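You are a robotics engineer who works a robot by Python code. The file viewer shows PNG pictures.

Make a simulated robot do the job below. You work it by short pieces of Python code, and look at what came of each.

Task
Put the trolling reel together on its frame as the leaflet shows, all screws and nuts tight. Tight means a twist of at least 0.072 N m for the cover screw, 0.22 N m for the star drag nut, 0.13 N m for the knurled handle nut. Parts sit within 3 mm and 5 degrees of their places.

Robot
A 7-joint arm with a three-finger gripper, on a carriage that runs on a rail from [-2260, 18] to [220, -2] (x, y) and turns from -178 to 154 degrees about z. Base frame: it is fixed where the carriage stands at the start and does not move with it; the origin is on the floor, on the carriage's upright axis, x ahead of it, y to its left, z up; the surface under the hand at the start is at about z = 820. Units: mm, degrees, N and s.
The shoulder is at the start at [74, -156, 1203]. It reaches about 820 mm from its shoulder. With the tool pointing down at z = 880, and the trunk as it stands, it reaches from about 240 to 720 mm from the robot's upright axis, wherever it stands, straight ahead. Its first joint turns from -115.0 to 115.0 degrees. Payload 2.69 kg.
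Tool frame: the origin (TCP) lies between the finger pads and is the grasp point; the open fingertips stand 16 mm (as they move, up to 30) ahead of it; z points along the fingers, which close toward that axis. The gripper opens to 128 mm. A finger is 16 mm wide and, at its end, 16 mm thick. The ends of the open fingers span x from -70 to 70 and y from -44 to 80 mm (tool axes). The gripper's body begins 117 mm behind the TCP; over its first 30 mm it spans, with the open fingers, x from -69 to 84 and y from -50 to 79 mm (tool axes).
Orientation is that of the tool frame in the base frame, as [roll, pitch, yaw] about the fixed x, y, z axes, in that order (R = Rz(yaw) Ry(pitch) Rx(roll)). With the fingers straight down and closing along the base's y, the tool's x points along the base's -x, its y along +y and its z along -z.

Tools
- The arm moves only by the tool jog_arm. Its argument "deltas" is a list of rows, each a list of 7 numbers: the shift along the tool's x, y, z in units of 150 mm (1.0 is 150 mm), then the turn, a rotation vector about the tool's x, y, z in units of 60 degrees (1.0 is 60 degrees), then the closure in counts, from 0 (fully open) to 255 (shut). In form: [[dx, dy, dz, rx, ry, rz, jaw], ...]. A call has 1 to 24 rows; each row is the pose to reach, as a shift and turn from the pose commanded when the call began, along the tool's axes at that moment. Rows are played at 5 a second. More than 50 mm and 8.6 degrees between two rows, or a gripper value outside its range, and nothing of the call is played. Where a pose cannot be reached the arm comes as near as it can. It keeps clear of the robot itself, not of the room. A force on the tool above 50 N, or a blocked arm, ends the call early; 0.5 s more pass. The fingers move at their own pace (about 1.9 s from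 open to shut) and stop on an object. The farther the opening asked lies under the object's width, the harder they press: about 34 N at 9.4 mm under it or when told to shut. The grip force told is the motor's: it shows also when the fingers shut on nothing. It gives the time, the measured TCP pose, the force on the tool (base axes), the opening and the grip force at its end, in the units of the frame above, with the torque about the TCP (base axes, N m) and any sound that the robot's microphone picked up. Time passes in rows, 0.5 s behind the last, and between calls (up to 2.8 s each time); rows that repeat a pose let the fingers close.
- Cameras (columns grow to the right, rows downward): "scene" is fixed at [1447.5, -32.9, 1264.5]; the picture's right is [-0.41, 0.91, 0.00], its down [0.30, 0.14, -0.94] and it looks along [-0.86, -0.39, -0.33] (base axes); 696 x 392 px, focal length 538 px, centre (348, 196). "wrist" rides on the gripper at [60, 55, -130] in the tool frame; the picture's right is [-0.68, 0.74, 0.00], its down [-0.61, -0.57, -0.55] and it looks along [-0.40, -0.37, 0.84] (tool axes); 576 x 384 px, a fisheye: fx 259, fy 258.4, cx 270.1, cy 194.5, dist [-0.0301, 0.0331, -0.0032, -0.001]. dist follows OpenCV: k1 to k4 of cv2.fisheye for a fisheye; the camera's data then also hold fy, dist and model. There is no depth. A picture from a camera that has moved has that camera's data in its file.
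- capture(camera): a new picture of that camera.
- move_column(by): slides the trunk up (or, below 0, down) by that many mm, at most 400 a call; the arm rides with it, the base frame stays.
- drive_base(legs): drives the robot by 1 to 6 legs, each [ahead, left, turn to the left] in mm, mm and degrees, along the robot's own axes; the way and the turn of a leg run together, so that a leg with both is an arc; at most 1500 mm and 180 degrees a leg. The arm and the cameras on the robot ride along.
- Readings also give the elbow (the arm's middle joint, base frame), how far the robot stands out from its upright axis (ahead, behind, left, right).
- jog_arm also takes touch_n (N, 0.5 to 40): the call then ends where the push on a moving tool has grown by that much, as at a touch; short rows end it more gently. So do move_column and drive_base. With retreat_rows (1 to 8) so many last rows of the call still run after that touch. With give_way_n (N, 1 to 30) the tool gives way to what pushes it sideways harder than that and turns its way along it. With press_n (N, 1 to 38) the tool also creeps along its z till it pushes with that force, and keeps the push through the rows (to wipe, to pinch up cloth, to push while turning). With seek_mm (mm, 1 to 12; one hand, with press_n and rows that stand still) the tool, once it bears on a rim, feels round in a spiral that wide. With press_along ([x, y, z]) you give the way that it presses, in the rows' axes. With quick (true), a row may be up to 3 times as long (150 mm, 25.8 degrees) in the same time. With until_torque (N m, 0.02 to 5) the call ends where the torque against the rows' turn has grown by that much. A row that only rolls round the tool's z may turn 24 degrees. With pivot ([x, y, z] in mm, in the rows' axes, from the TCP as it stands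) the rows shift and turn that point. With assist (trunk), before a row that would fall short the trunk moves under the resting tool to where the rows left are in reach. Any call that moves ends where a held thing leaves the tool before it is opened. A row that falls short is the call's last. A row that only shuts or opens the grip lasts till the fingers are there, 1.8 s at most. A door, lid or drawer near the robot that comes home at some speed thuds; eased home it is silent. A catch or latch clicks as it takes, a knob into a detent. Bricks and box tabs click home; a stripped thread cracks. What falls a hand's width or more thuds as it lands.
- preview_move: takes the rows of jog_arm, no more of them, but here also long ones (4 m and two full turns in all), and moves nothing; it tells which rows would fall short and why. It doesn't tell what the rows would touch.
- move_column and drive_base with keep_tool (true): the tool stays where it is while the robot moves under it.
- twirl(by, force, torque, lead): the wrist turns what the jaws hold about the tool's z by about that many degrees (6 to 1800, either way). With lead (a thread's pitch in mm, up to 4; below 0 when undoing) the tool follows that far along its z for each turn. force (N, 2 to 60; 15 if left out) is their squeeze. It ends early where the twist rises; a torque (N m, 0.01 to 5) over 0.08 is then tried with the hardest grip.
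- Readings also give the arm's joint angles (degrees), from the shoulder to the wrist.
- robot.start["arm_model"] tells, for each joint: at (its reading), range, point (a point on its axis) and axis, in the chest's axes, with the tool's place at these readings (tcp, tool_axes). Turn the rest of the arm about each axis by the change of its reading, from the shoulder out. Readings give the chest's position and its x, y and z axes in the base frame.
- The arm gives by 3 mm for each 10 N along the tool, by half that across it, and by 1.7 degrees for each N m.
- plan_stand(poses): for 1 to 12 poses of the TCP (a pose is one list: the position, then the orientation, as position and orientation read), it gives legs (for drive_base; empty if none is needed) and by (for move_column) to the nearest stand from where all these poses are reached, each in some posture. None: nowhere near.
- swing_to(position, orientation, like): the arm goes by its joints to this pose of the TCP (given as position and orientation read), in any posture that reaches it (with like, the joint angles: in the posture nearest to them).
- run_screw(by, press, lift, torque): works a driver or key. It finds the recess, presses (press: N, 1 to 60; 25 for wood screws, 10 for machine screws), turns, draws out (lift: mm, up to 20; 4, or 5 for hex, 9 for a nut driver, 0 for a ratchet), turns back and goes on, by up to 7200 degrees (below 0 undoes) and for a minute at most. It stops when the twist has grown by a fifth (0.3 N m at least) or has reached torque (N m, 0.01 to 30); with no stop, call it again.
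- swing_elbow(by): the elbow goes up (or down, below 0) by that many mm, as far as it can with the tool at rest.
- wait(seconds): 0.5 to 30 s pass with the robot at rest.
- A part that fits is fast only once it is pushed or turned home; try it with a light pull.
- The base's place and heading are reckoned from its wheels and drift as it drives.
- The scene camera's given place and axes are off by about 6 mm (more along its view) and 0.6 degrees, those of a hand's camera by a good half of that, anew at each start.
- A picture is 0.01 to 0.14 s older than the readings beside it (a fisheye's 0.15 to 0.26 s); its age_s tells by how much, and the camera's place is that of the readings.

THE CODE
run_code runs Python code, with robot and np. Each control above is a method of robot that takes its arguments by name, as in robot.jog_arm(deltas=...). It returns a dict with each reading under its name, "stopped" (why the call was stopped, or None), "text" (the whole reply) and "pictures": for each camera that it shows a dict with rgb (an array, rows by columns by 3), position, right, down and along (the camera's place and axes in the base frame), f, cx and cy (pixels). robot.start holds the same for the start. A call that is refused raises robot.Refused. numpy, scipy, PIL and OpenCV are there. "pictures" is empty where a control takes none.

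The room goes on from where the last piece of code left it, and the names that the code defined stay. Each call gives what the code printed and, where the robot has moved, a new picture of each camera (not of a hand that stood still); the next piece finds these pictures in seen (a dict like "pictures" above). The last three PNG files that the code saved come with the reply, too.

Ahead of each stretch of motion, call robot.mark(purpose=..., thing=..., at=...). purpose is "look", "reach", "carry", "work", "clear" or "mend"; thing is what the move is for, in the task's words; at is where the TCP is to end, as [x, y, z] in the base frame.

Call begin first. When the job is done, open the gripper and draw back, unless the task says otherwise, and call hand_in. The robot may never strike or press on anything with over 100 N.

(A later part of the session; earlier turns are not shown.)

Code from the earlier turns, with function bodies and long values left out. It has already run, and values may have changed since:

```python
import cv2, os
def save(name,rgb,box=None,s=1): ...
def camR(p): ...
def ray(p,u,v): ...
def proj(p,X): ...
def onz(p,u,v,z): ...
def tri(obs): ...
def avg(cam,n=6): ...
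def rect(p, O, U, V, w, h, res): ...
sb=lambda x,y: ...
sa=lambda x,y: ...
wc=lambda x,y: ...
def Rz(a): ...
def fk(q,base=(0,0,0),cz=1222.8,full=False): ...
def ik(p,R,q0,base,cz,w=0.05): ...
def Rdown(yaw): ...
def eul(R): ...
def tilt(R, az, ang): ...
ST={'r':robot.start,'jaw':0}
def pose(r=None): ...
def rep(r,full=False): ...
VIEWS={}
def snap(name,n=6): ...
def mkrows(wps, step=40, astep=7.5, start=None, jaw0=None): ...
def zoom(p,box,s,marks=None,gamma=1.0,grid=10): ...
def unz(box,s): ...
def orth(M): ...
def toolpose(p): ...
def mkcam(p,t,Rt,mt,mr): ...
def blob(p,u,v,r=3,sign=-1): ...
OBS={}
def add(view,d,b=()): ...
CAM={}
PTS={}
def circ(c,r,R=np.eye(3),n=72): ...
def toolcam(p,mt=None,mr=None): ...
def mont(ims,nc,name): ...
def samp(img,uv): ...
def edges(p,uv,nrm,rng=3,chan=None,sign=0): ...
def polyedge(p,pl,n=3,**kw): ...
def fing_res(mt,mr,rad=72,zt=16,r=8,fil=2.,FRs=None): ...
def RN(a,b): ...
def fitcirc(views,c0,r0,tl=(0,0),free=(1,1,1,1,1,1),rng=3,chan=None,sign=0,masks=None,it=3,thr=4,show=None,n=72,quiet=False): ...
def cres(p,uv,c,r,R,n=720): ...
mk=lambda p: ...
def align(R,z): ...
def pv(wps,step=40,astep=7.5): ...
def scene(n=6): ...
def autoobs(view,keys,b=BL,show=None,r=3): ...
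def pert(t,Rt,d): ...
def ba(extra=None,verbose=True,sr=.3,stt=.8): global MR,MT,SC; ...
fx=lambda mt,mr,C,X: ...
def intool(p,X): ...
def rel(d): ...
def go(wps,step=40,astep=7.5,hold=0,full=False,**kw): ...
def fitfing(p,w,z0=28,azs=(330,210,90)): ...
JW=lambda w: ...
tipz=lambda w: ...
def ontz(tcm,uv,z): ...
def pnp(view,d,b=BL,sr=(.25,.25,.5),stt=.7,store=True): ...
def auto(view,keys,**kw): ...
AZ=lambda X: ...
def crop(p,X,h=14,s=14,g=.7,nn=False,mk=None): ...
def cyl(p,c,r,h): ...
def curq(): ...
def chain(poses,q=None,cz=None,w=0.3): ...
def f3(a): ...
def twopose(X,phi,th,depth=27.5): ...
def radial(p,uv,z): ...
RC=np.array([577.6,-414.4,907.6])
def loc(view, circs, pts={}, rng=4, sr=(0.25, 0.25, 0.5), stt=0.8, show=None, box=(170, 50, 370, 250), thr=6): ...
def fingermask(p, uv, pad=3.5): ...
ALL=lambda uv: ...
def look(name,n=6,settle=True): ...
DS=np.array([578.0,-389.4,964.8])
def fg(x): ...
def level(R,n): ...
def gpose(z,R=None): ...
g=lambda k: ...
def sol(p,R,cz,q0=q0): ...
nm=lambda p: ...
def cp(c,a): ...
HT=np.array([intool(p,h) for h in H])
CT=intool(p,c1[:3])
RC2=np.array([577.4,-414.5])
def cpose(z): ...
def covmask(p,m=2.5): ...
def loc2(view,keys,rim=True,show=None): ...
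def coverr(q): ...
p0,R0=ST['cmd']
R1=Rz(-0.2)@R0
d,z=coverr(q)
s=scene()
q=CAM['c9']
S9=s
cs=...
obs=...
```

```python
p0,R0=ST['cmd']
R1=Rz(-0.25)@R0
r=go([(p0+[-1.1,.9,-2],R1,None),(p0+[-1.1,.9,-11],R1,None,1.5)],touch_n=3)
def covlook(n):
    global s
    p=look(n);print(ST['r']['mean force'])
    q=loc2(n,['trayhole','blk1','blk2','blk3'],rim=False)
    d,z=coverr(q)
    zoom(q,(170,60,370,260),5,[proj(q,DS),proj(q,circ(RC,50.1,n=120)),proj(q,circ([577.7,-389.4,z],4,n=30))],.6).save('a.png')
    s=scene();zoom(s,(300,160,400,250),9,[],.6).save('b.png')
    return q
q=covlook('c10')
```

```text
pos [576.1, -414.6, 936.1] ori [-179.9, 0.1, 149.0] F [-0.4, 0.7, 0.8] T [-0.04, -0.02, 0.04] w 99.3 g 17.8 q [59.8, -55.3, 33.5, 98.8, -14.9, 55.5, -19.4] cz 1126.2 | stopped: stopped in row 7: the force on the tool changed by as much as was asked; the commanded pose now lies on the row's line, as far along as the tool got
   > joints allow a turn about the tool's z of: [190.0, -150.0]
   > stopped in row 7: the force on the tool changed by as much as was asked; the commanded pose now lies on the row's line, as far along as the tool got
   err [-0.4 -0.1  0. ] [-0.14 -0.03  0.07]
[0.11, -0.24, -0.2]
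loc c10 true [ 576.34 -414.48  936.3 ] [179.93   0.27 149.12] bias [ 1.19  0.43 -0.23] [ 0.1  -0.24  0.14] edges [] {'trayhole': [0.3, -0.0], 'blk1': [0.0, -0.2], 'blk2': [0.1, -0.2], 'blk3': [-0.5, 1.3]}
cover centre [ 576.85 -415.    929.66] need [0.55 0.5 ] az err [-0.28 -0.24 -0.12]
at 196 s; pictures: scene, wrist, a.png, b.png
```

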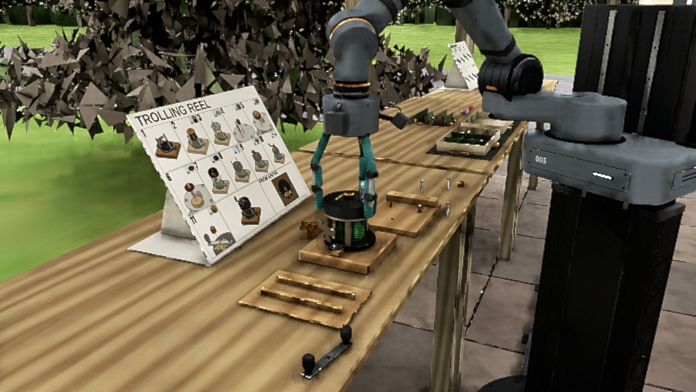

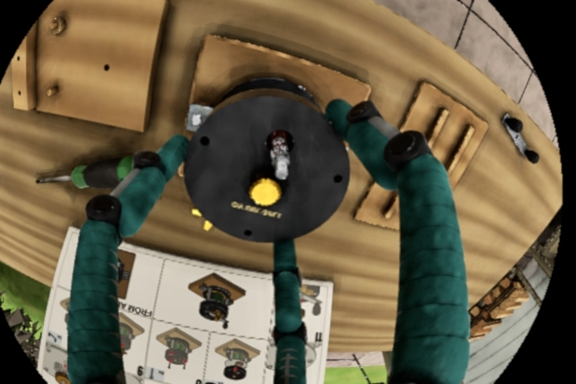

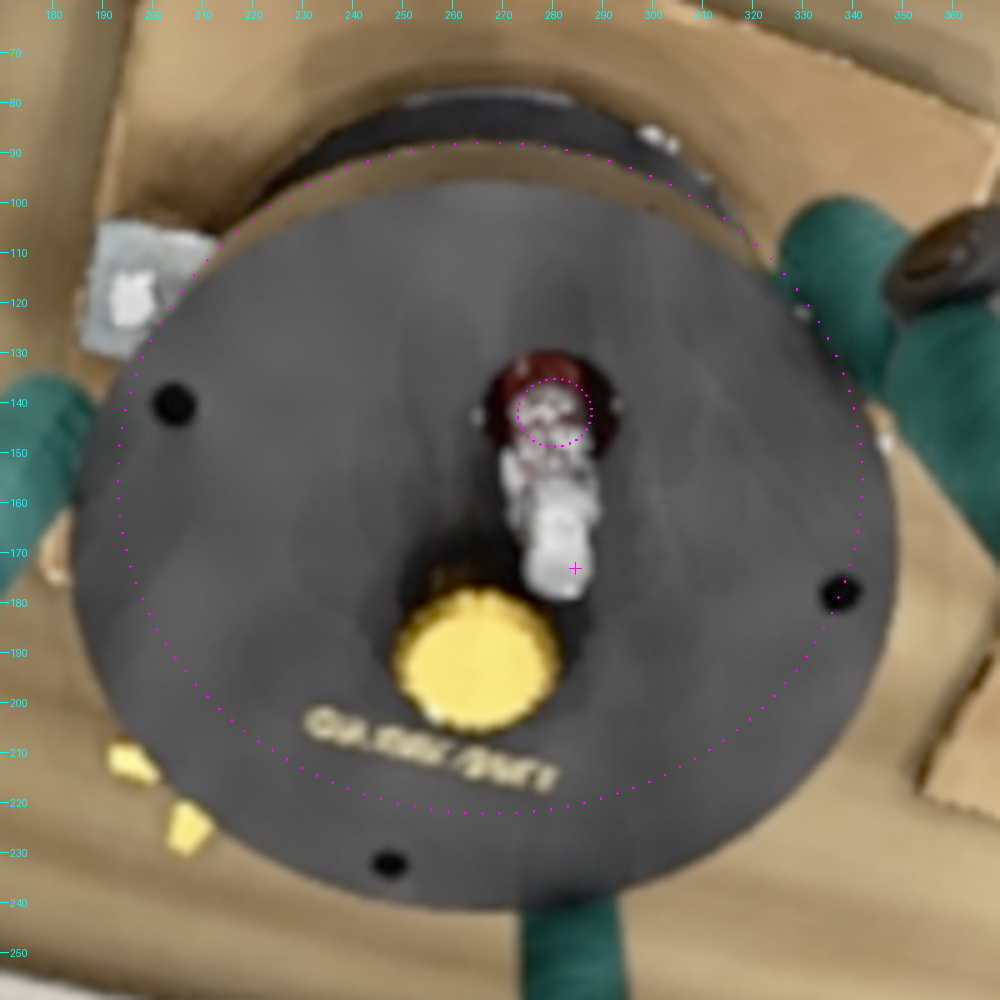

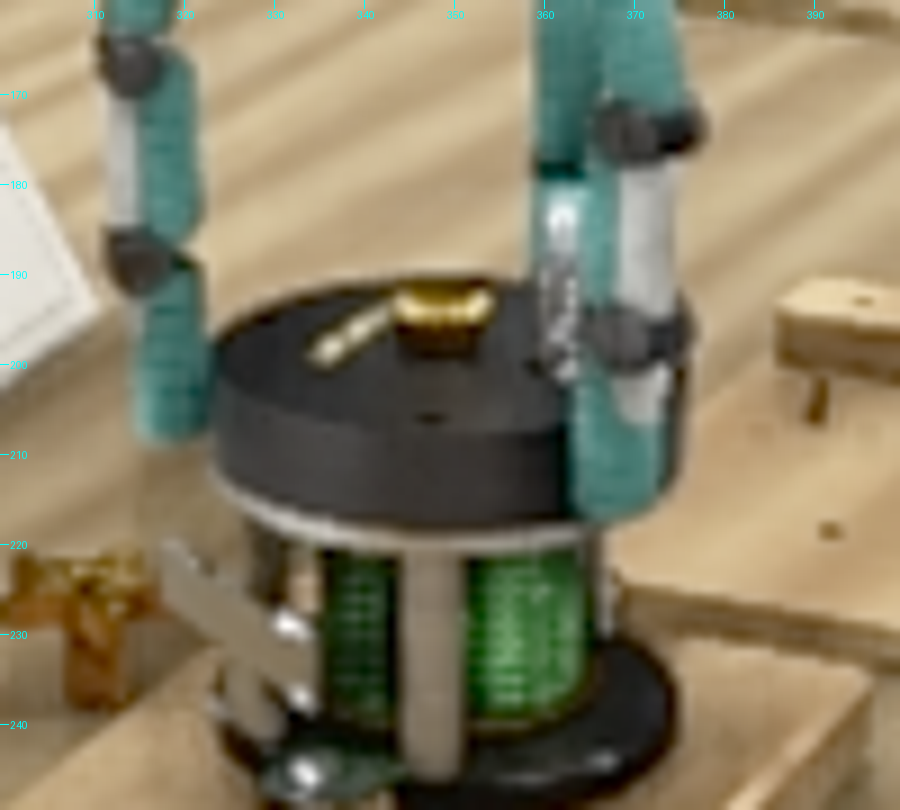

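```python
robot.mark(purpose='work',thing='cover',at=[576.5,-414.3,935])
p0,R0=ST['cmd']
r=go([(p0,Rz(0.8)@R0,None),(p0,Rz(1.8)@R0,None)],hold=5,press_n=7)
q=covlook('c11');print(ST['r']['torque'],ST['r']['orientation'])
```

```text
pos [576.2, -414.6, 936.0] ori [-179.8, 0.0, 150.5] F [-0.1, 0.4, 5.4] T [-0.11, 0.12, -0.12] w 99.3 g 17.8 q [59.7, -55.1, 33.6, 98.6, -15.0, 55.7, -21.0] cz 1126.2 | stopped: None
   > mean force: [0.06, -0.34, 6.43]
   > joints allow a turn about the tool's z of: [190.0, -150.0]
   err [-0.3 -0.1  2.1] [-0.17  0.1  -0.23]
[0.34, -0.17, 5.27]
loc c11 true [ 577.07 -414.56  935.86] [-179.99    0.08  150.6 ] bias [ 0.92  0.12 -0.02] [ 0.04 -0.17 -0.01] edges [] {'trayhole': [0.0, 0.1], 'blk1': [0.0, -0.1], 'blk2': [4.1, 3.0], 'blk3': [-2.5, -1.9]}
cover centre [ 577.58 -415.07  929.23] need [-0.18  0.57] az err [1.2  1.25 1.37]
[-0.01, 0.23, -0.09] [-179.9, 0.0, 150.6]
at 198 s; pictures: scene, wrist, a.png, b.png
```

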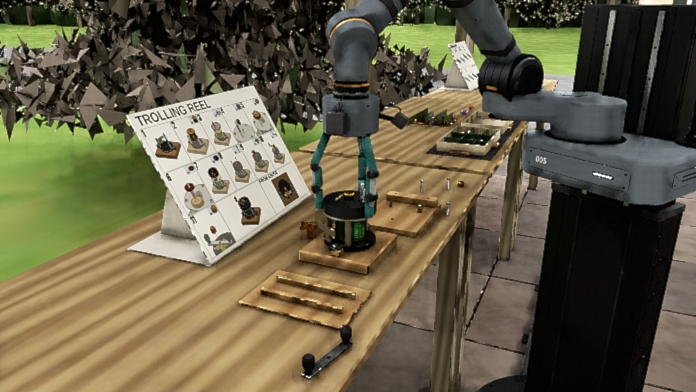

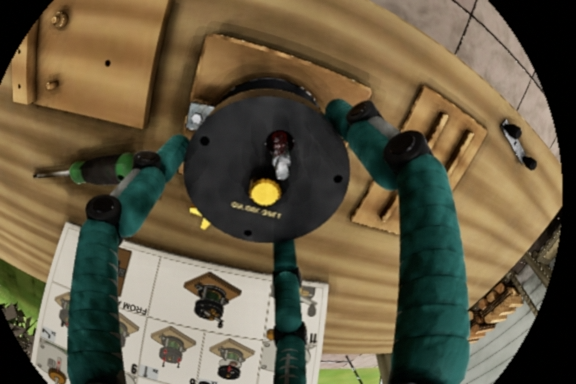

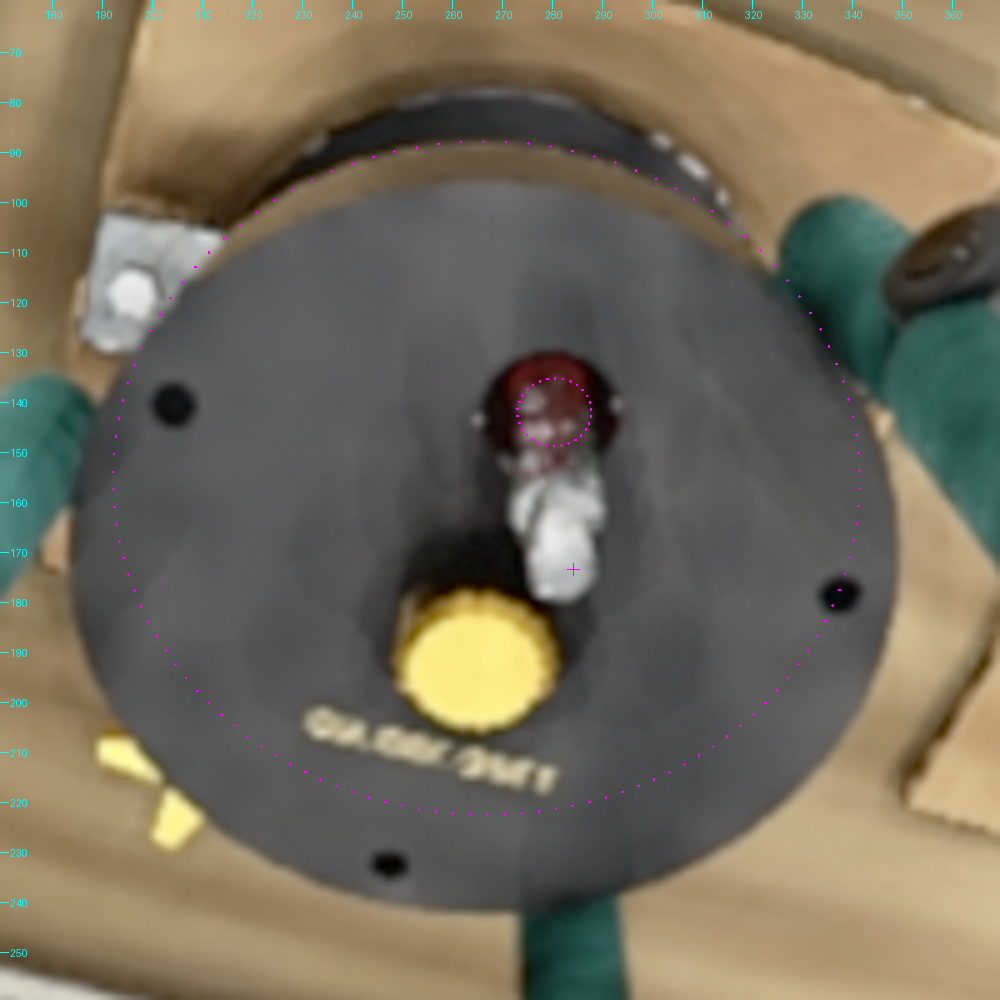

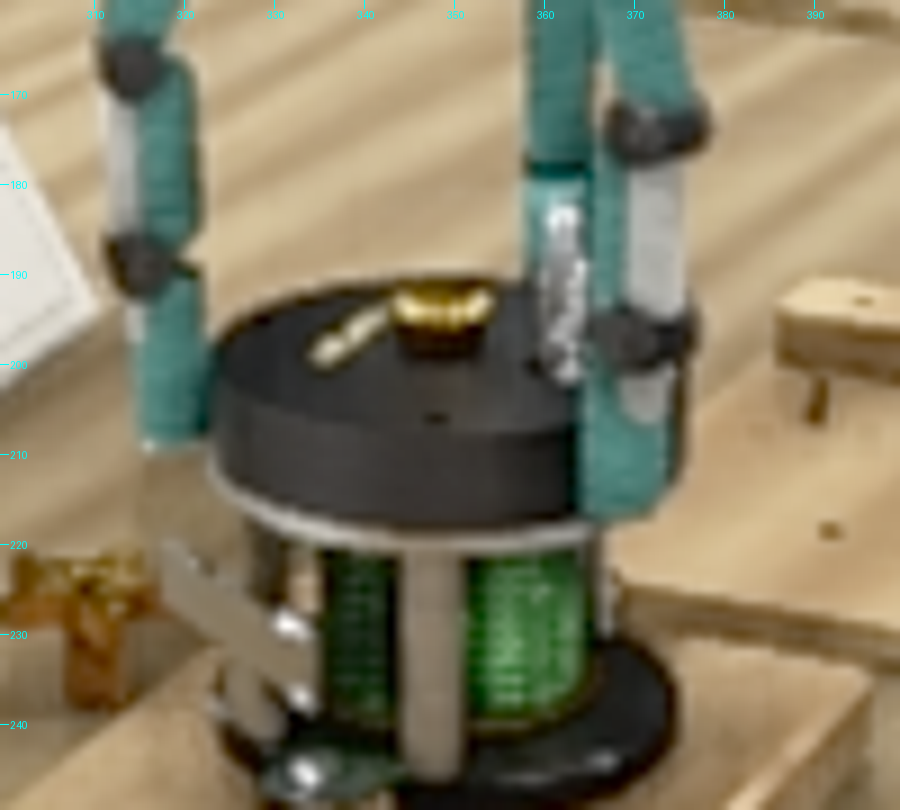

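```python
for n,uv in (('c9',(279.2,163.2)),('c10',(281.2,173.8)),('c11',(281.8,174.0))):
    q=CAM[n];X=onz(q,*uv,964.6);h=q['t']+q['Rtool']@HT[3];print(n,X.round(2),(X-h).round(2))
q=CAM['c10']
zoom(q,(255,120,305,190),14,[proj(q,q['t']+q['Rtool']@(HT[3]+[0,0,-35]))],1.5).save('a.png')
q=CAM['c11']
zoom(q,(255,120,305,190),14,[proj(q,q['t']+q['Rtool']@(HT[3]+[0,0,-35.3]))],1.5).save('b.png')
print(proj(s,PTS['pB']),blob(s,348,206),proj(s,[617.8,-400.9,929.5]))
cs=fitcirc([s],[577.4,-414.5,929.5],50.1,free=(1,1,0,0,0,0),rng=1.5,masks=[lambda e,a:((e[:,0]<357)&~((e[:,0]>341)&(e[:,0]<355)&(e[:,1]<196))&(e[:,0]>323))])
print(proj(s,cs[:3]),proj(s,[577.4,-414.5,929.5]))
```

```text
c9 [ 576.49 -390.1   964.6 ] [-1.4   0.77 27.66]
c10 [ 576.78 -390.22  964.6 ] [-0.53 -0.34 34.87]
c11 [ 577.17 -390.11  964.6 ] [-0.21 -0.17 35.29]
[347.08 216.42] (np.float64(347.9427948787796), np.float64(206.00000000000003)) [347.14 206.26]
circle [ 577.61 -412.87  929.5    50.1     0.      0.  ] n 32 mad 0.15
[350.1  198.43] [349.34 198.27]
at 198 s; pictures: a.png, b.png
```

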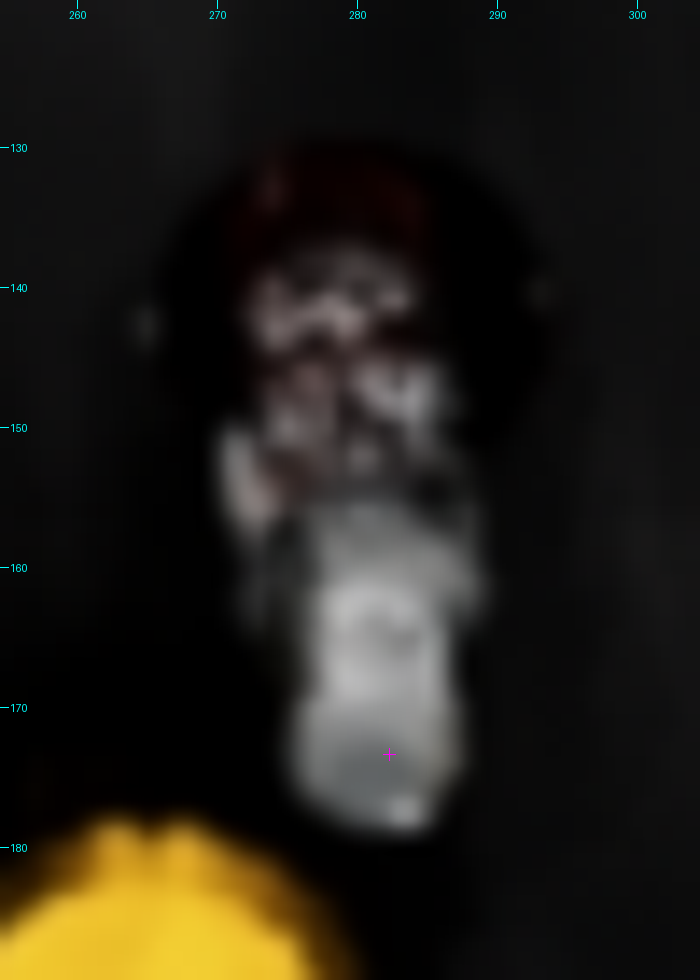

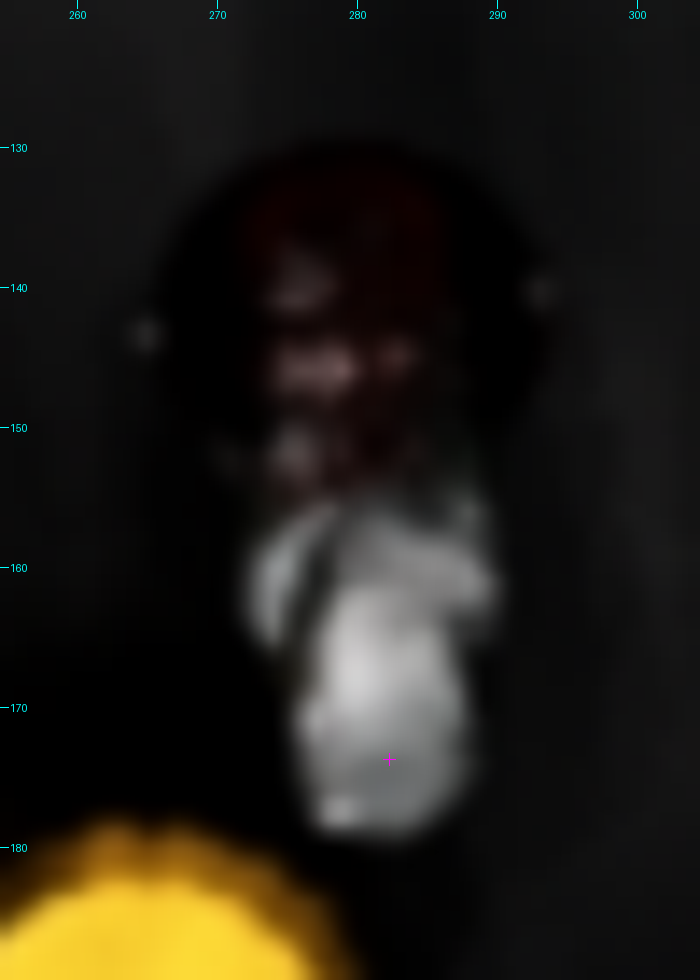

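```python
p0,R0=ST['cmd']
r=go([(p0+[-.2,-.1,0.8],Rz(-0.7)@R0,None),(p0+[-.45,-.25,0.8],Rz(-1.45)@R0,None)],hold=2)
q=covlook('c12');print(ST['r']['torque'],ST['r']['orientation'])
zoom(q,(255,120,305,190),14,[proj(q,q['t']+q['Rtool']@(HT[3]+[0,0,-35.2]))],1.2).save('a.png')
print(blob(s,347.3,206))
```

```text
pos [575.9, -414.8, 936.0] ori [-179.9, 0.0, 149.5] F [0.9, 0.3, 2.8] T [0.05, -0.03, 0.09] w 99.3 g 17.6 q [59.7, -55.0, 33.5, 98.8, -14.9, 55.7, -20.0] cz 1126.3 | stopped: None
   > mean force: [1.8, 0.06, 2.65]
   > joints allow a turn about the tool's z of: [190.0, -150.0]
   err [-0.1 -0.1  1.3] [-0.09  0.05  0.22]
[2.2, -0.15, 2.48]
loc c12 true [ 576.63 -414.99  935.98] [-179.93    0.08  149.44] bias [0.54 0.21 0.03] [ 0.06 -0.09 -0.04] edges [] {'trayhole': [0.0, 0.1], 'blk1': [0.2, -0.0], 'blk2': [0.2, 0.1], 'blk3': [-2.1, -0.4]}
cover centre [ 577.12 -415.51  929.35] need [0.28 1.01] az err [0.05 0.09 0.21]
[0.04, -0.17, 0.14] [-179.9, 0.0, 149.5]
(np.float64(347.73206967213116), np.float64(206.0015368852459))
at 199 s; pictures: scene, wrist, b.png, a.png
```

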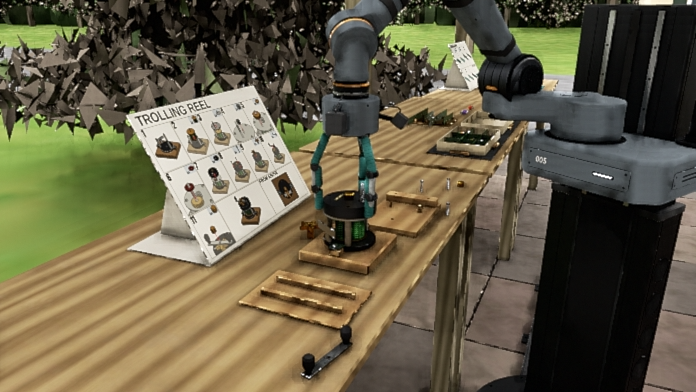

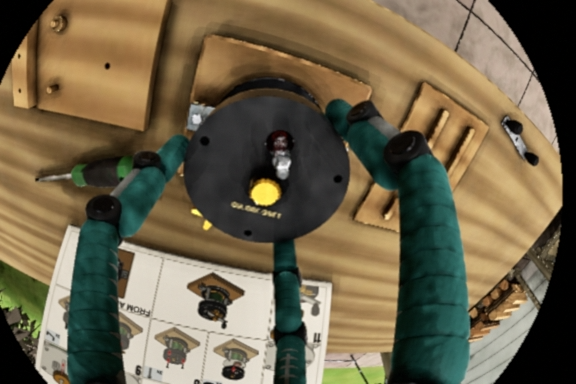

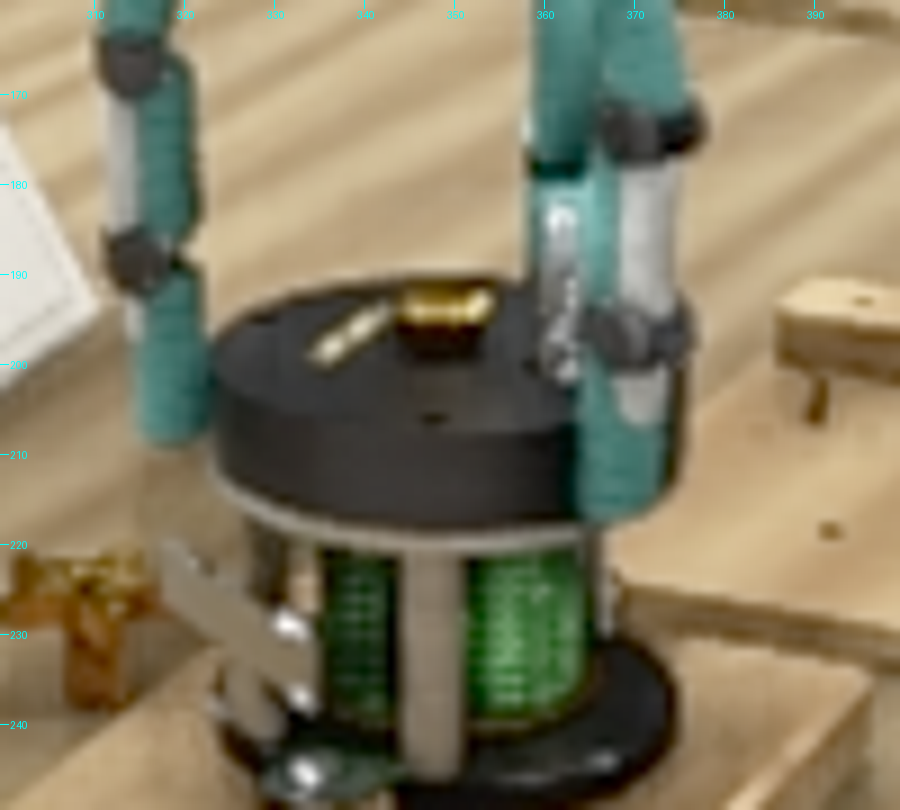

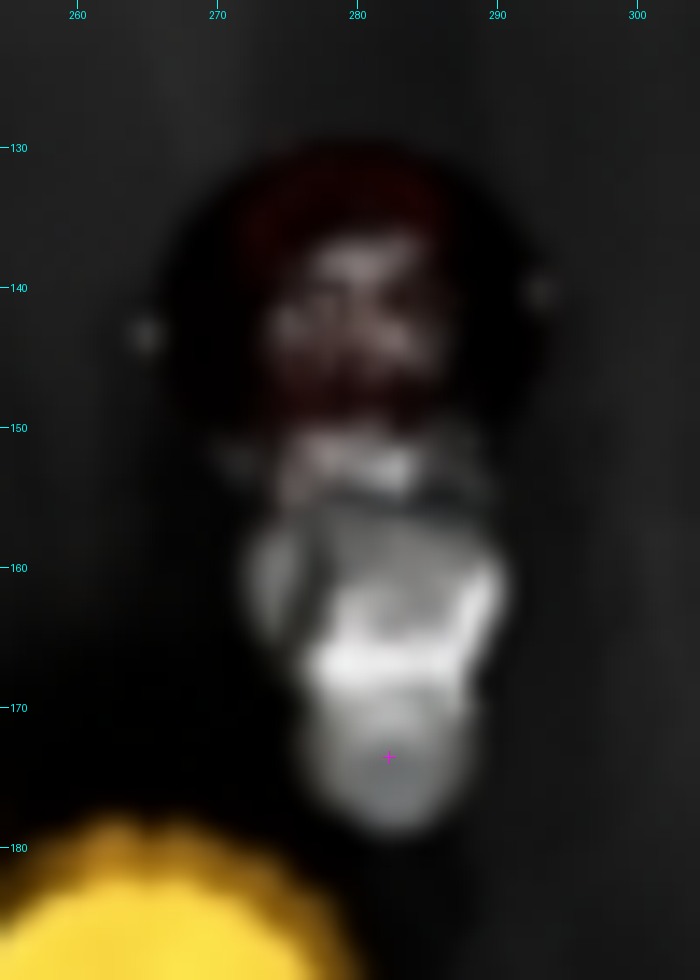

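```python
SA_=np.array([301.4,-294.1,848])
L=[]
for k in list(CAM.keys()):
    q=CAM[k]
    try: uv=proj(q,SA_)
    except Exception as e: continue
    d=np.linalg.norm(np.array(q['position'])-SA_)
    if 10<uv[0]<566 and 10<uv[1]<374: L.append((round(d),k,uv.round(0).tolist()))
print(sorted(L)[:20])
ims=[]
for d,k,uv in sorted(L)[:8]:
    q=CAM[k];h=24;uv=proj(q,SA_-[0,0,10]).astype(int)
    ims.append(zoom(q,(uv[0]-h,uv[1]-h,uv[0]+h,uv[1]+h),380/(2*h),[],.9))
mont(ims,4,'a.png')
q=CAM['w2'];zoom(q,(10,10,130,250),5,[],.8).save('b.png')
zoom(s,(405,165,475,225),14,[],.8).save('c.png')
```

```text
[(164, 'w2', [372.0, 144.0]), (166, 'w3', [368.0, 140.0]), (166, 'w4', [365.0, 139.0]), (194, 'w1', [357.0, 124.0]), (359, 'g2', [519.0, 127.0]), (370, 'w11', [504.0, 131.0]), (372, 'w12', [504.0, 130.0]), (373, 'w10', [502.0, 129.0]), (383, 'w9', [494.0, 113.0]), (384, 'g1', [498.0, 116.0]), (384, 'v43', [499.0, 116.0]), (385, 'w7', [492.0, 108.0]), (385, 'w8', [492.0, 113.0]), (389, 'w6', [489.0, 101.0]), (391, 'v42', [494.0, 113.0]), (408, 'w5', [477.0, 95.0]), (410, 'v41', [475.0, 107.0]), (474, 'start', [368.0, 43.0]), (585, 'v10', [195.0, 350.0]), (1239, 'scene', [447.0, 202.0])]
at 199 s; pictures: a.png, b.png, c.png
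```

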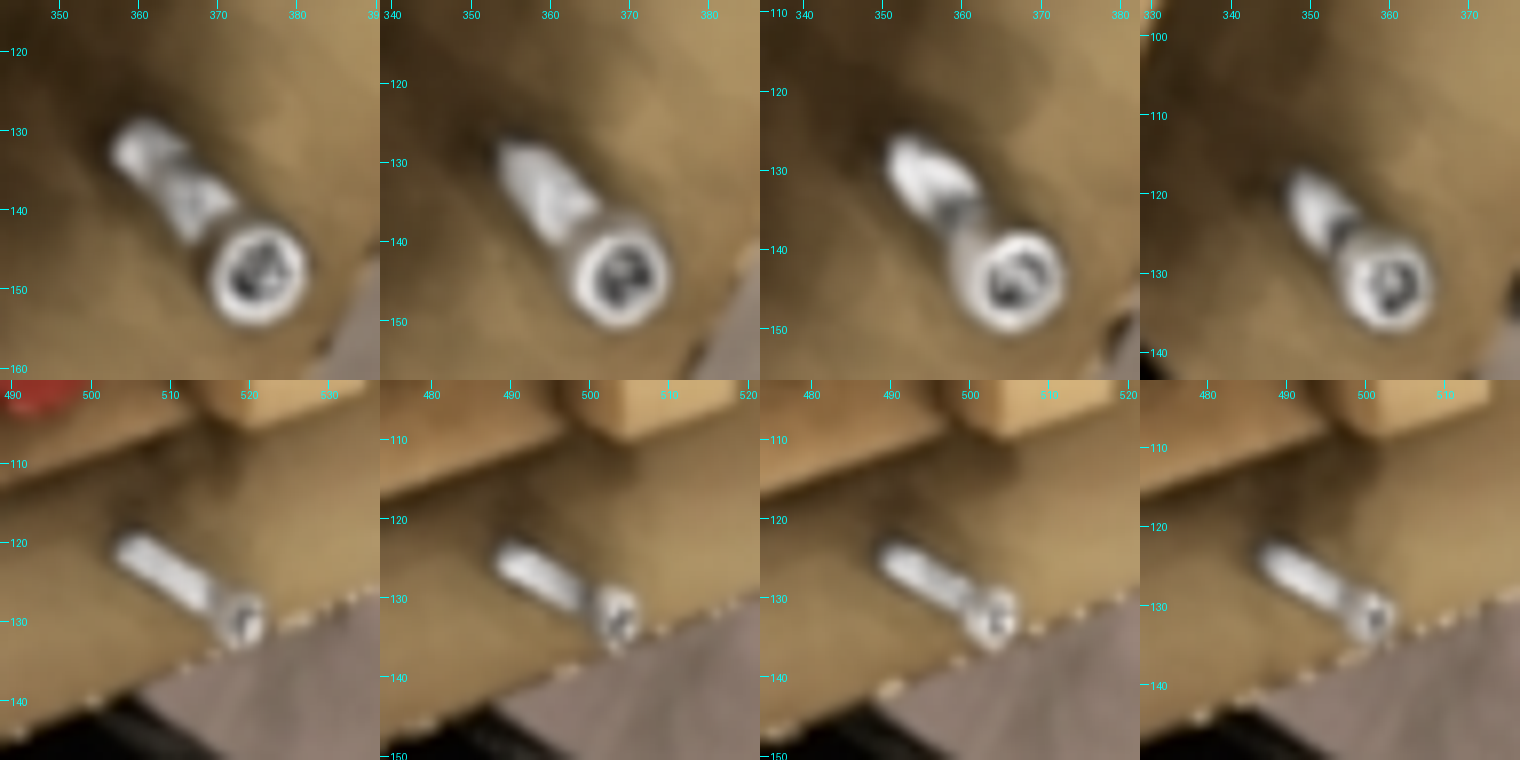

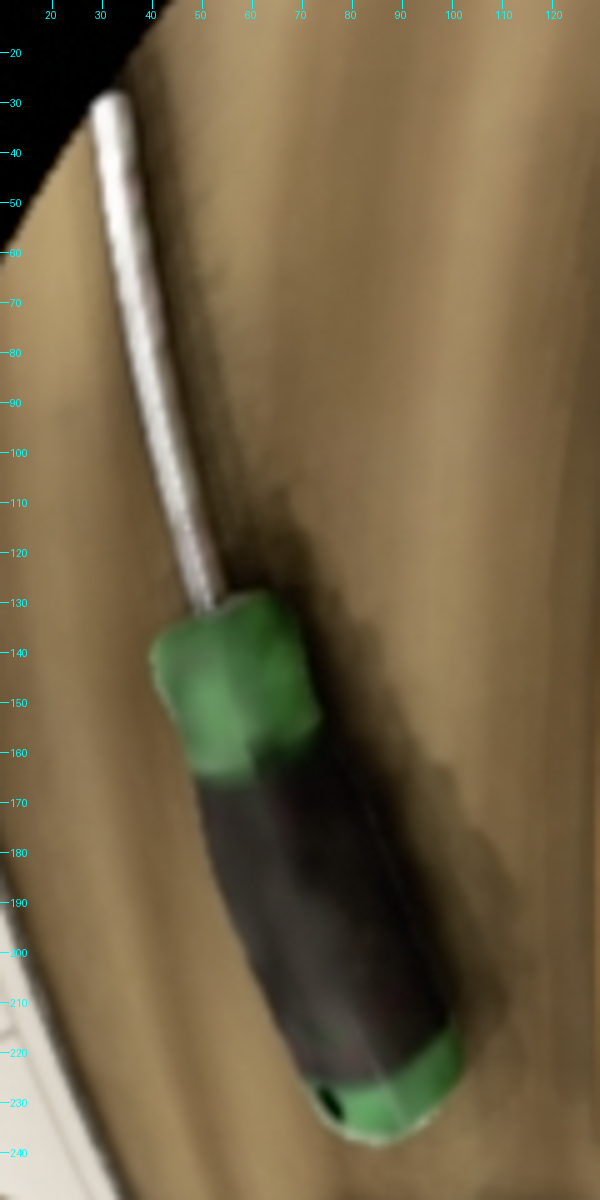

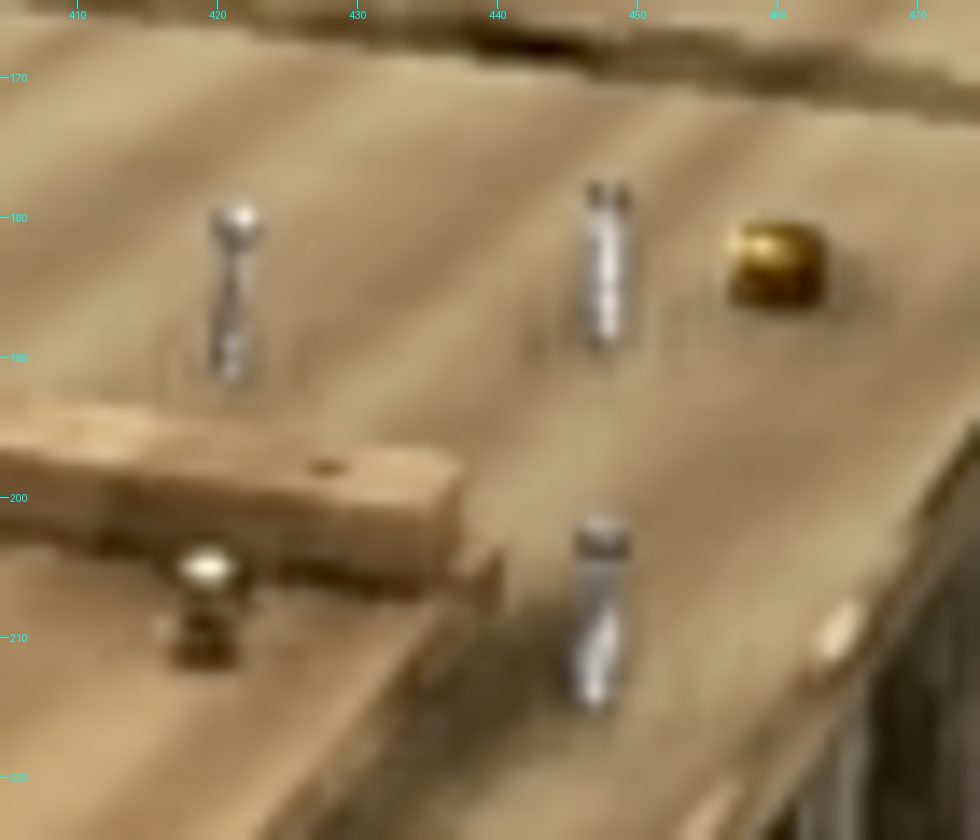

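```python
top,res=tri([(CAM['w2'],375.3,148),(CAM['w3'],368.8,144.4),(CAM['w4'],366,143.7),(CAM['w11'],503.8,132.8),(CAM['w12'],503.5,132.5),(CAM['w10'],501.3,131.7),(s,447.5,202)]);print(top,res)
bot,res=tri([(CAM['w2'],360,132.5),(CAM['w4'],353.3,129),(CAM['w11'],490.5,125.3),(CAM['w12'],490.7,125.3),(s,447,214.3)]);print(bot,res)
x=fitcirc([CAM['w2'],CAM['w3'],CAM['w4']],top,3.9,free=(1,1,0,1,0,0),rng=1.5,chan=(1,1,2),sign=-1,show='a.png')
for nm_,b,t in (('B',(420.9,191.2),(421.4,179.8)),('C',(447.6,188.8),(447.8,177.8)),('A',(447,214.3),(447.5,202)),('nut',(460,185.2),(460,181.8))):
    X=onz(s,*b,820.3);d=ray(s,*t);o=s['position'];lam=((X-o)[:2]@d[:2])/(d[:2]@d[:2]);print(nm_,X.round(1),(o+lam*d).round(1))
print(PTS['screwB'],OBS['screwB'])
```

```text
[ 303.35 -292.36  849.57] [array([-1.2,  0.8]), array([1.1, 0.5]), array([ 0.7, -0.3]), array([0. , 0.1]), array([-0. , -0.2]), array([ 0. , -0.7]), array([0.2, 0. ])]
[ 303.12 -291.94  821.58] [array([0.9, 0.5]), array([ 1.2, -0.4]), array([-0.5, -0.3]), array([-1. , -0.9]), array([ 0.1, -0.7])]
circle [ 303.57 -292.11  849.57    4.02    0.      0.  ] n 216 mad 0.45
B [ 172.2 -393.   820.3] [ 172.3 -393.2  850.9]
C [ 124.7 -335.5  820.3] [ 125.  -336.8  850.1]
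A [ 304.4 -291.7  820.3] [ 304.5 -292.4  850.1]
nut [  81.6 -312.9  820.3] [  81.7 -313.6  829.7]
[ 165.55 -395.5   848.39] {'start': (array([270.07,  17.5 ]), 0.7), 'scene': (array([421.3, 179.9]), 0.7)}
at 199 s; pictures: a.png
```

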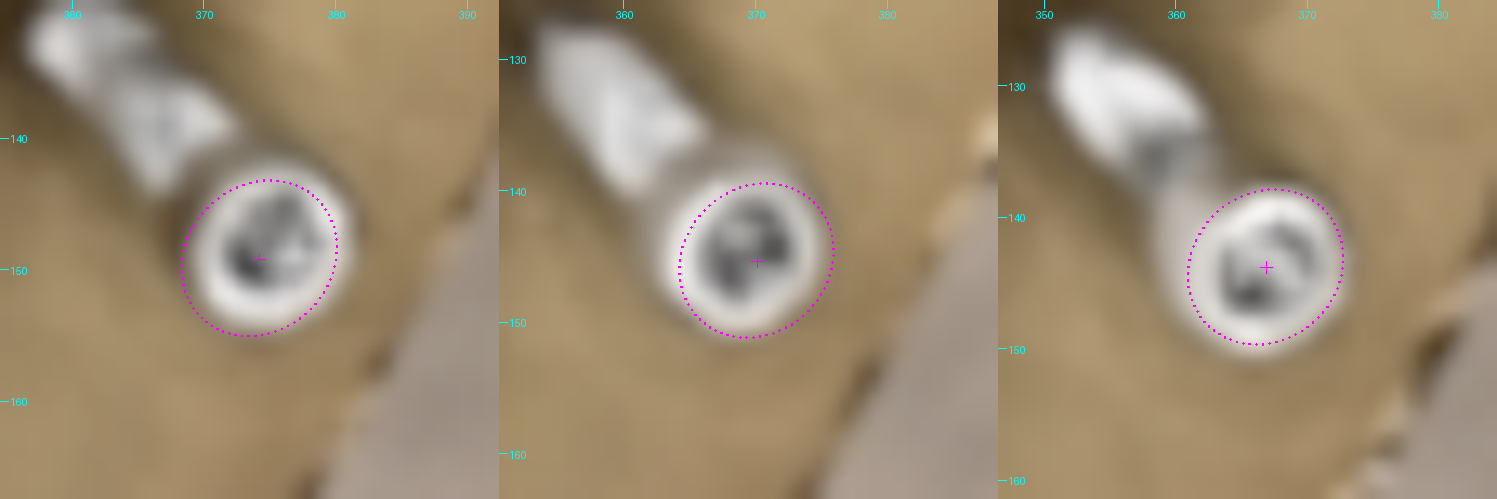

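```python
SCR={'A':np.array([303.3,-292.3,849.7]),'B':np.array([169,-394,849.7]),'C':np.array([125,-337,849.7]),'N':np.array([85,-314,830])}
ST['cmd']=(np.array([576.3,-414.8,935.0]),ST['cmd'][1])
for k,X in SCR.items():
    for Y in (120,60):
        print(k,Y,end=': ')
        pv([([576,-414,1000],None,None),(X+[0,0,90],Rdown(Y),None),(X+[0,0,26],Rdown(Y),None)],step=60,astep=12)
    print(sol(X+[0,0,26],Rdown(120),1126,np.array([91,-73,25,142,-2,14,-20.])))
```

```text
A 120: every row is in reach
A 60: every row is in reach
(array([108., -93.,  22., 147.,  -3.,  12.,  11.]), np.float64(0.0))
B 120: every row is in reach
B 60: every row is in reach
(array([110., -56.,  27., 136.,  -5.,  20., -30.]), np.float64(0.0))
C 120: every row is in reach
C 60: every row is in reach
(array([112., -49.,  22., 147.,  -3.,  13., -38.]), np.float64(5.9))
N 120: every row is in reach
N 60: every row is in reach
(array([112., -36.,  27., 147.,  -2.,   9., -49.]), np.float64(18.4))
at 199 s; pictures: scene, wrist
```

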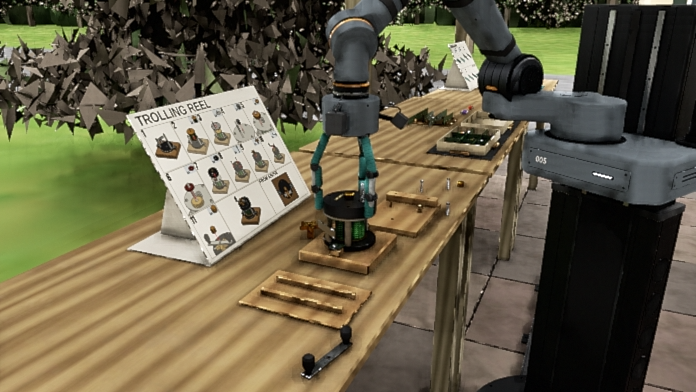

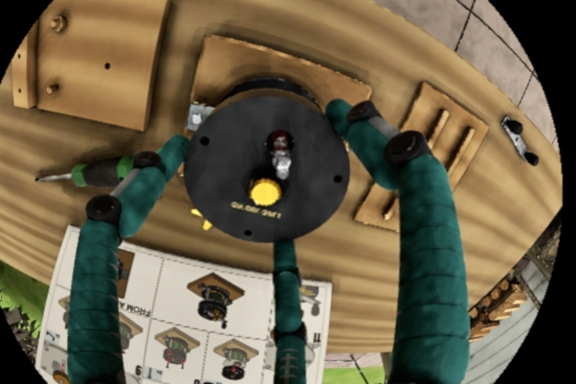

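```python
p0,R0=ST['cmd']
robot.mark(purpose='clear',thing='cover',at=[576,-414,1000])
r=go([(p0+[0.3,0,0.6],None,JW(108))],hold=1)
A=SCR['A']
robot.mark(purpose='reach',thing='cover screw',at=[303.3,-292.3,895])
r=go([(p0+[0,0,25],None,JW(110),25),(p0+[-12,5,66],Rdown(150),JW(110),45),([500,-380,1008],None,JW(22),40),([380,-326,965],None,JW(22),35),(A+[4,-2,62],None,JW(22),35),(A+[0,0,45],None,JW(22),10)])
p=look('s1')
def headfit(p,X,show=None,r=4.0,zfree=0):
    x=fitcirc([p],X,r,free=(1,1,zfree,0,0,0),rng=3,chan=(1,1,2),sign=-1,masks=[nm(p)],show=show,quiet=True);return x[:3]
zoom(p,(215,100,315,200),9,[proj(p,circ(A,4,n=30)),proj(p,A-[0,0,29.4])],.8).save('a.png')
s=scene();zoom(s,(410,150,480,230),10,[],.8).save('b.png')
```

```text
pos [575.1, -413.7, 934.2] ori [-179.9, 0.0, 149.5] F [0.5, -0.8, -0.8] T [0.02, 0.02, 0.02] w 108.4 g 0.1 q [59.8, -55.2, 33.5, 99.1, -14.9, 55.3, -19.8] cz 1126.3 | stopped: None
   > joints allow a turn about the tool's z of: [190.0, -150.0]
   err [-1.5  1.1 -1.4] [-0.09  0.05  0.22]
pos [303.4, -291.6, 894.8] ori [179.8, -0.2, 150.1] F [0.6, -1.0, 0.7] T [0.01, -0.02, -0.01] w 23.3 g 0.1 q [104.5, -90.4, 16.4, 147.8, -4.2, 18.5, -20.5] cz 1124.1 | stopped: None
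   > joints allow a turn about the tool's z of: [80.0, -150.0]
   err [0.1 0.7 0.1] [0.27 0.07 0.1 ]
at 204 s; pictures: scene, wrist, a.png, b.png
```

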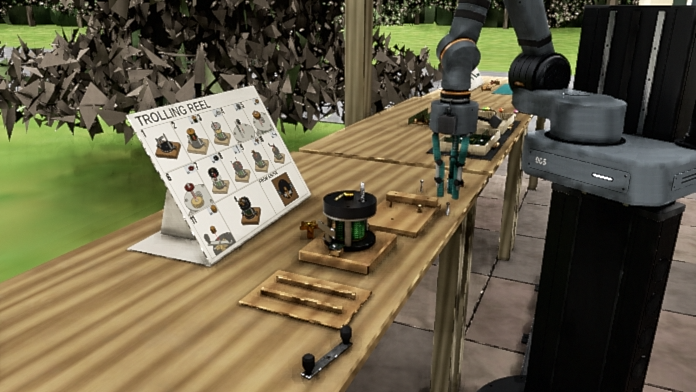

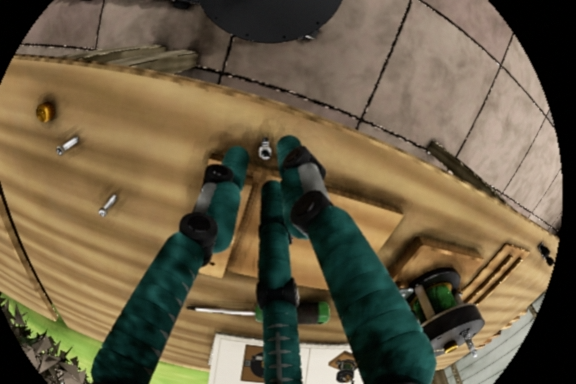

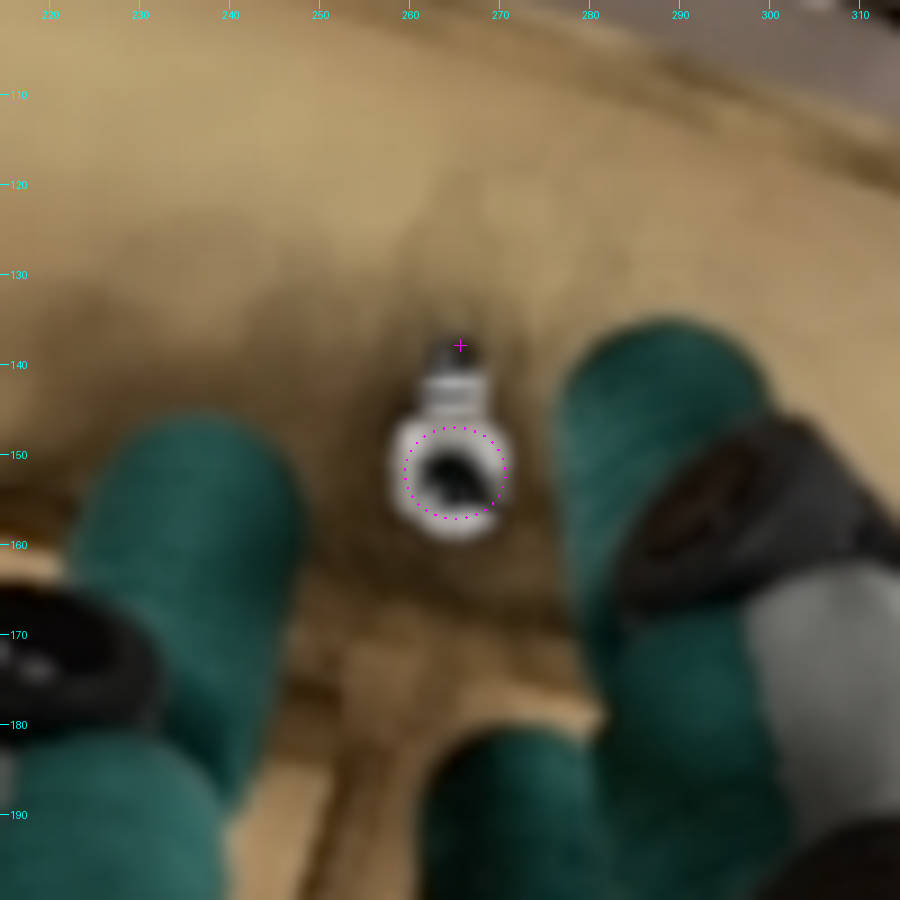

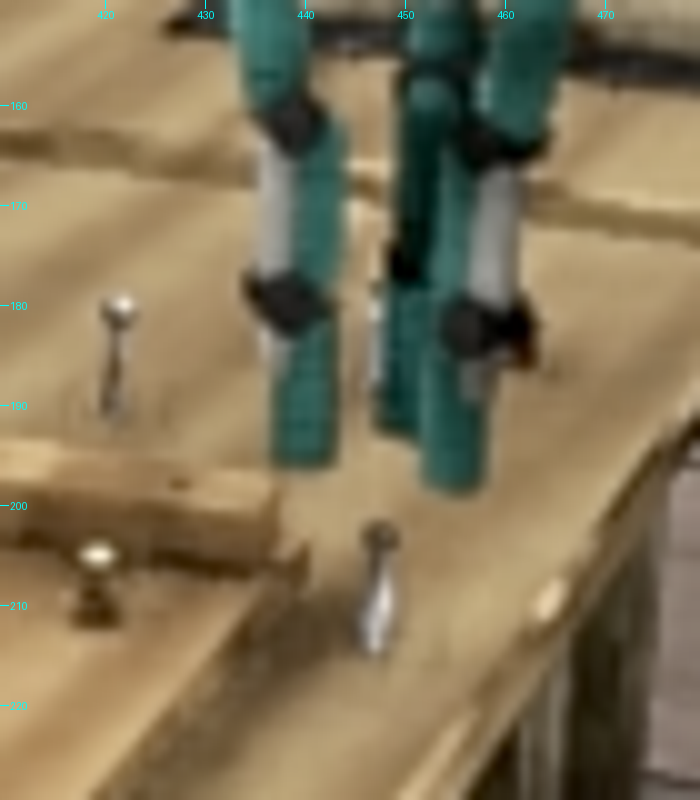

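```python
p=CAM['s1']
x=fitcirc([p],A+[0,-.7,0],4.6,free=(1,1,0,1,0,0),rng=2,chan=(1,1,2),sign=-1,masks=[lambda q,a:q[:,1]>150],show='a.png')
print(x[:3]-p['t'],intool(p,x[:3]))
zoom(p,(25,90,135,230),7,[proj(p,SCR[k]) for k in 'BCN'],.8).save('b.png')
print(proj(s,A),proj(s,p['t']+[0,0,-29.6]),proj(s,x[:3]))
```

```text
circle [ 303.39 -293.11  849.7     4.6     0.      0.  ] n 48 mad 0.1
[ -0.79  -0.41 -45.75] [ 0.31 -0.9  45.75]
[447.69 201.99] [447.88 195.34] [447.33 201.95]
at 204 s; pictures: a.png, b.png
```

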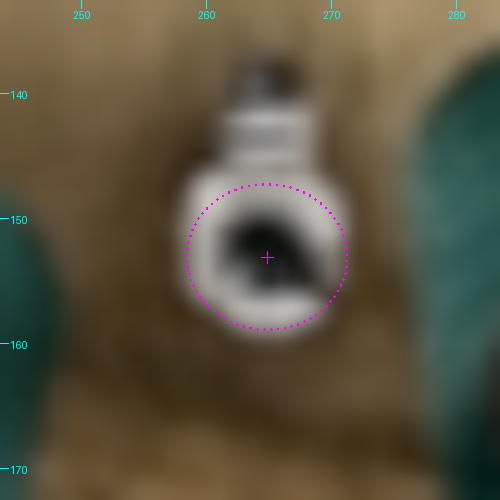

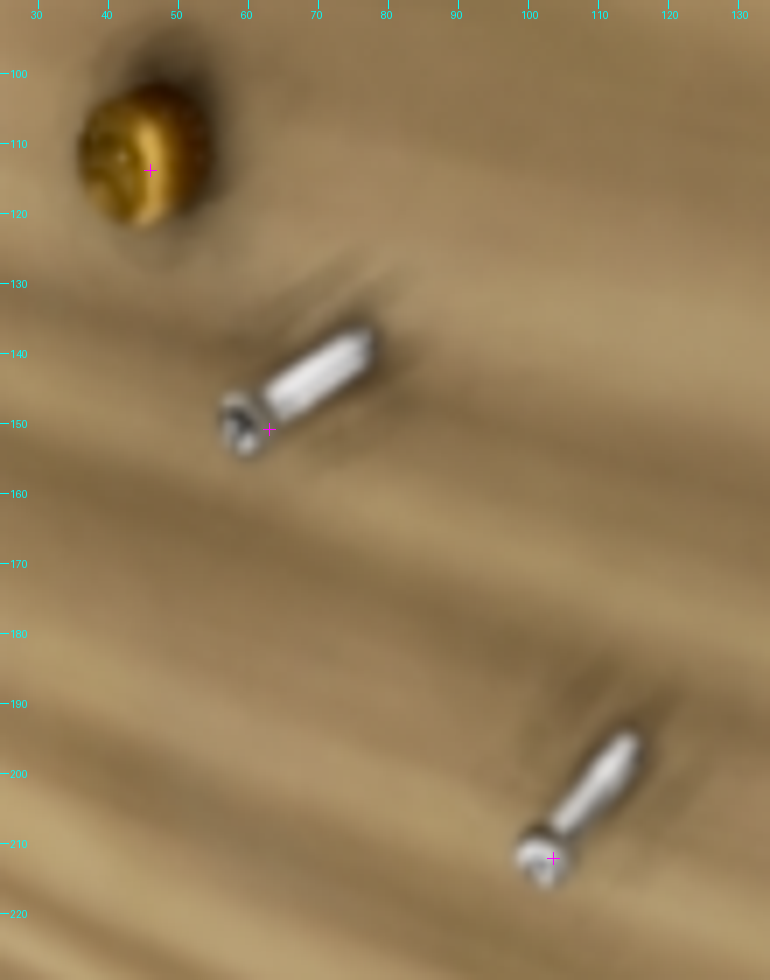

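```python
SCR['C']=tri([(p,59,150),(s,447.8,177.8)])[0];SCR['B']=tri([(p,101.7,212.7),(s,421.4,179.8)])[0];SCR['N']=tri([(p,42,112.3),(s,460,181.8)])[0];print(SCR)
p0,R0=ST['cmd']
robot.mark(purpose='reach',thing='cover screw',at=[303.3,-292.8,873])
r=go([(p0+[-.8,-.4,-12],None,JW(20),12),(p0+[-.8,-.4,-22.7],None,JW(18),6)])
p=look('s2')
def headfit(p,X,show=None,r=4.6):
    uv=proj(p,X)
    x=fitcirc([p],X,r,free=(1,1,0,0,0,0),rng=3,chan=(1,.3,1),sign=-1,masks=[lambda q,a:q[:,1]>uv[1]-3],show=show);return x[:3]
h=headfit(p,x[:3],'a.png');print(h-p['t'],intool(p,h))
s=scene();zoom(s,(420,170,480,230),12,[proj(s,p['t']+[0,0,-29.3])],.8).save('b.png')
```

```text
{'A': array([ 303.3, -292.3,  849.7]), 'B': array([ 166.59, -395.16,  849.46]), 'C': array([ 118.05, -338.45,  847.95]), 'N': array([  76.56, -314.43,  827.99])}
pos [302.0, -292.4, 870.5] ori [180.0, -0.1, 150.2] F [0.0, -0.7, -0.2] T [-0.01, 0.03, -0.04] w 18.8 g 0.1 q [106.6, -92.3, 23.1, 147.7, -2.5, 10.7, -18.4] cz 1124.1 | stopped: None
   > joints allow a turn about the tool's z of: [60.0, -150.0]
   err [-0.5  0.3 -1.5] [0.05 0.09 0.2 ]
circle [ 302.89 -291.95  849.7     4.6     0.      0.  ] n 43 mad 0.52
[ -0.07   0.85 -20.71] [ 0.49  0.7  20.71]
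at 205 s; pictures: scene, wrist, a.png, b.png
```

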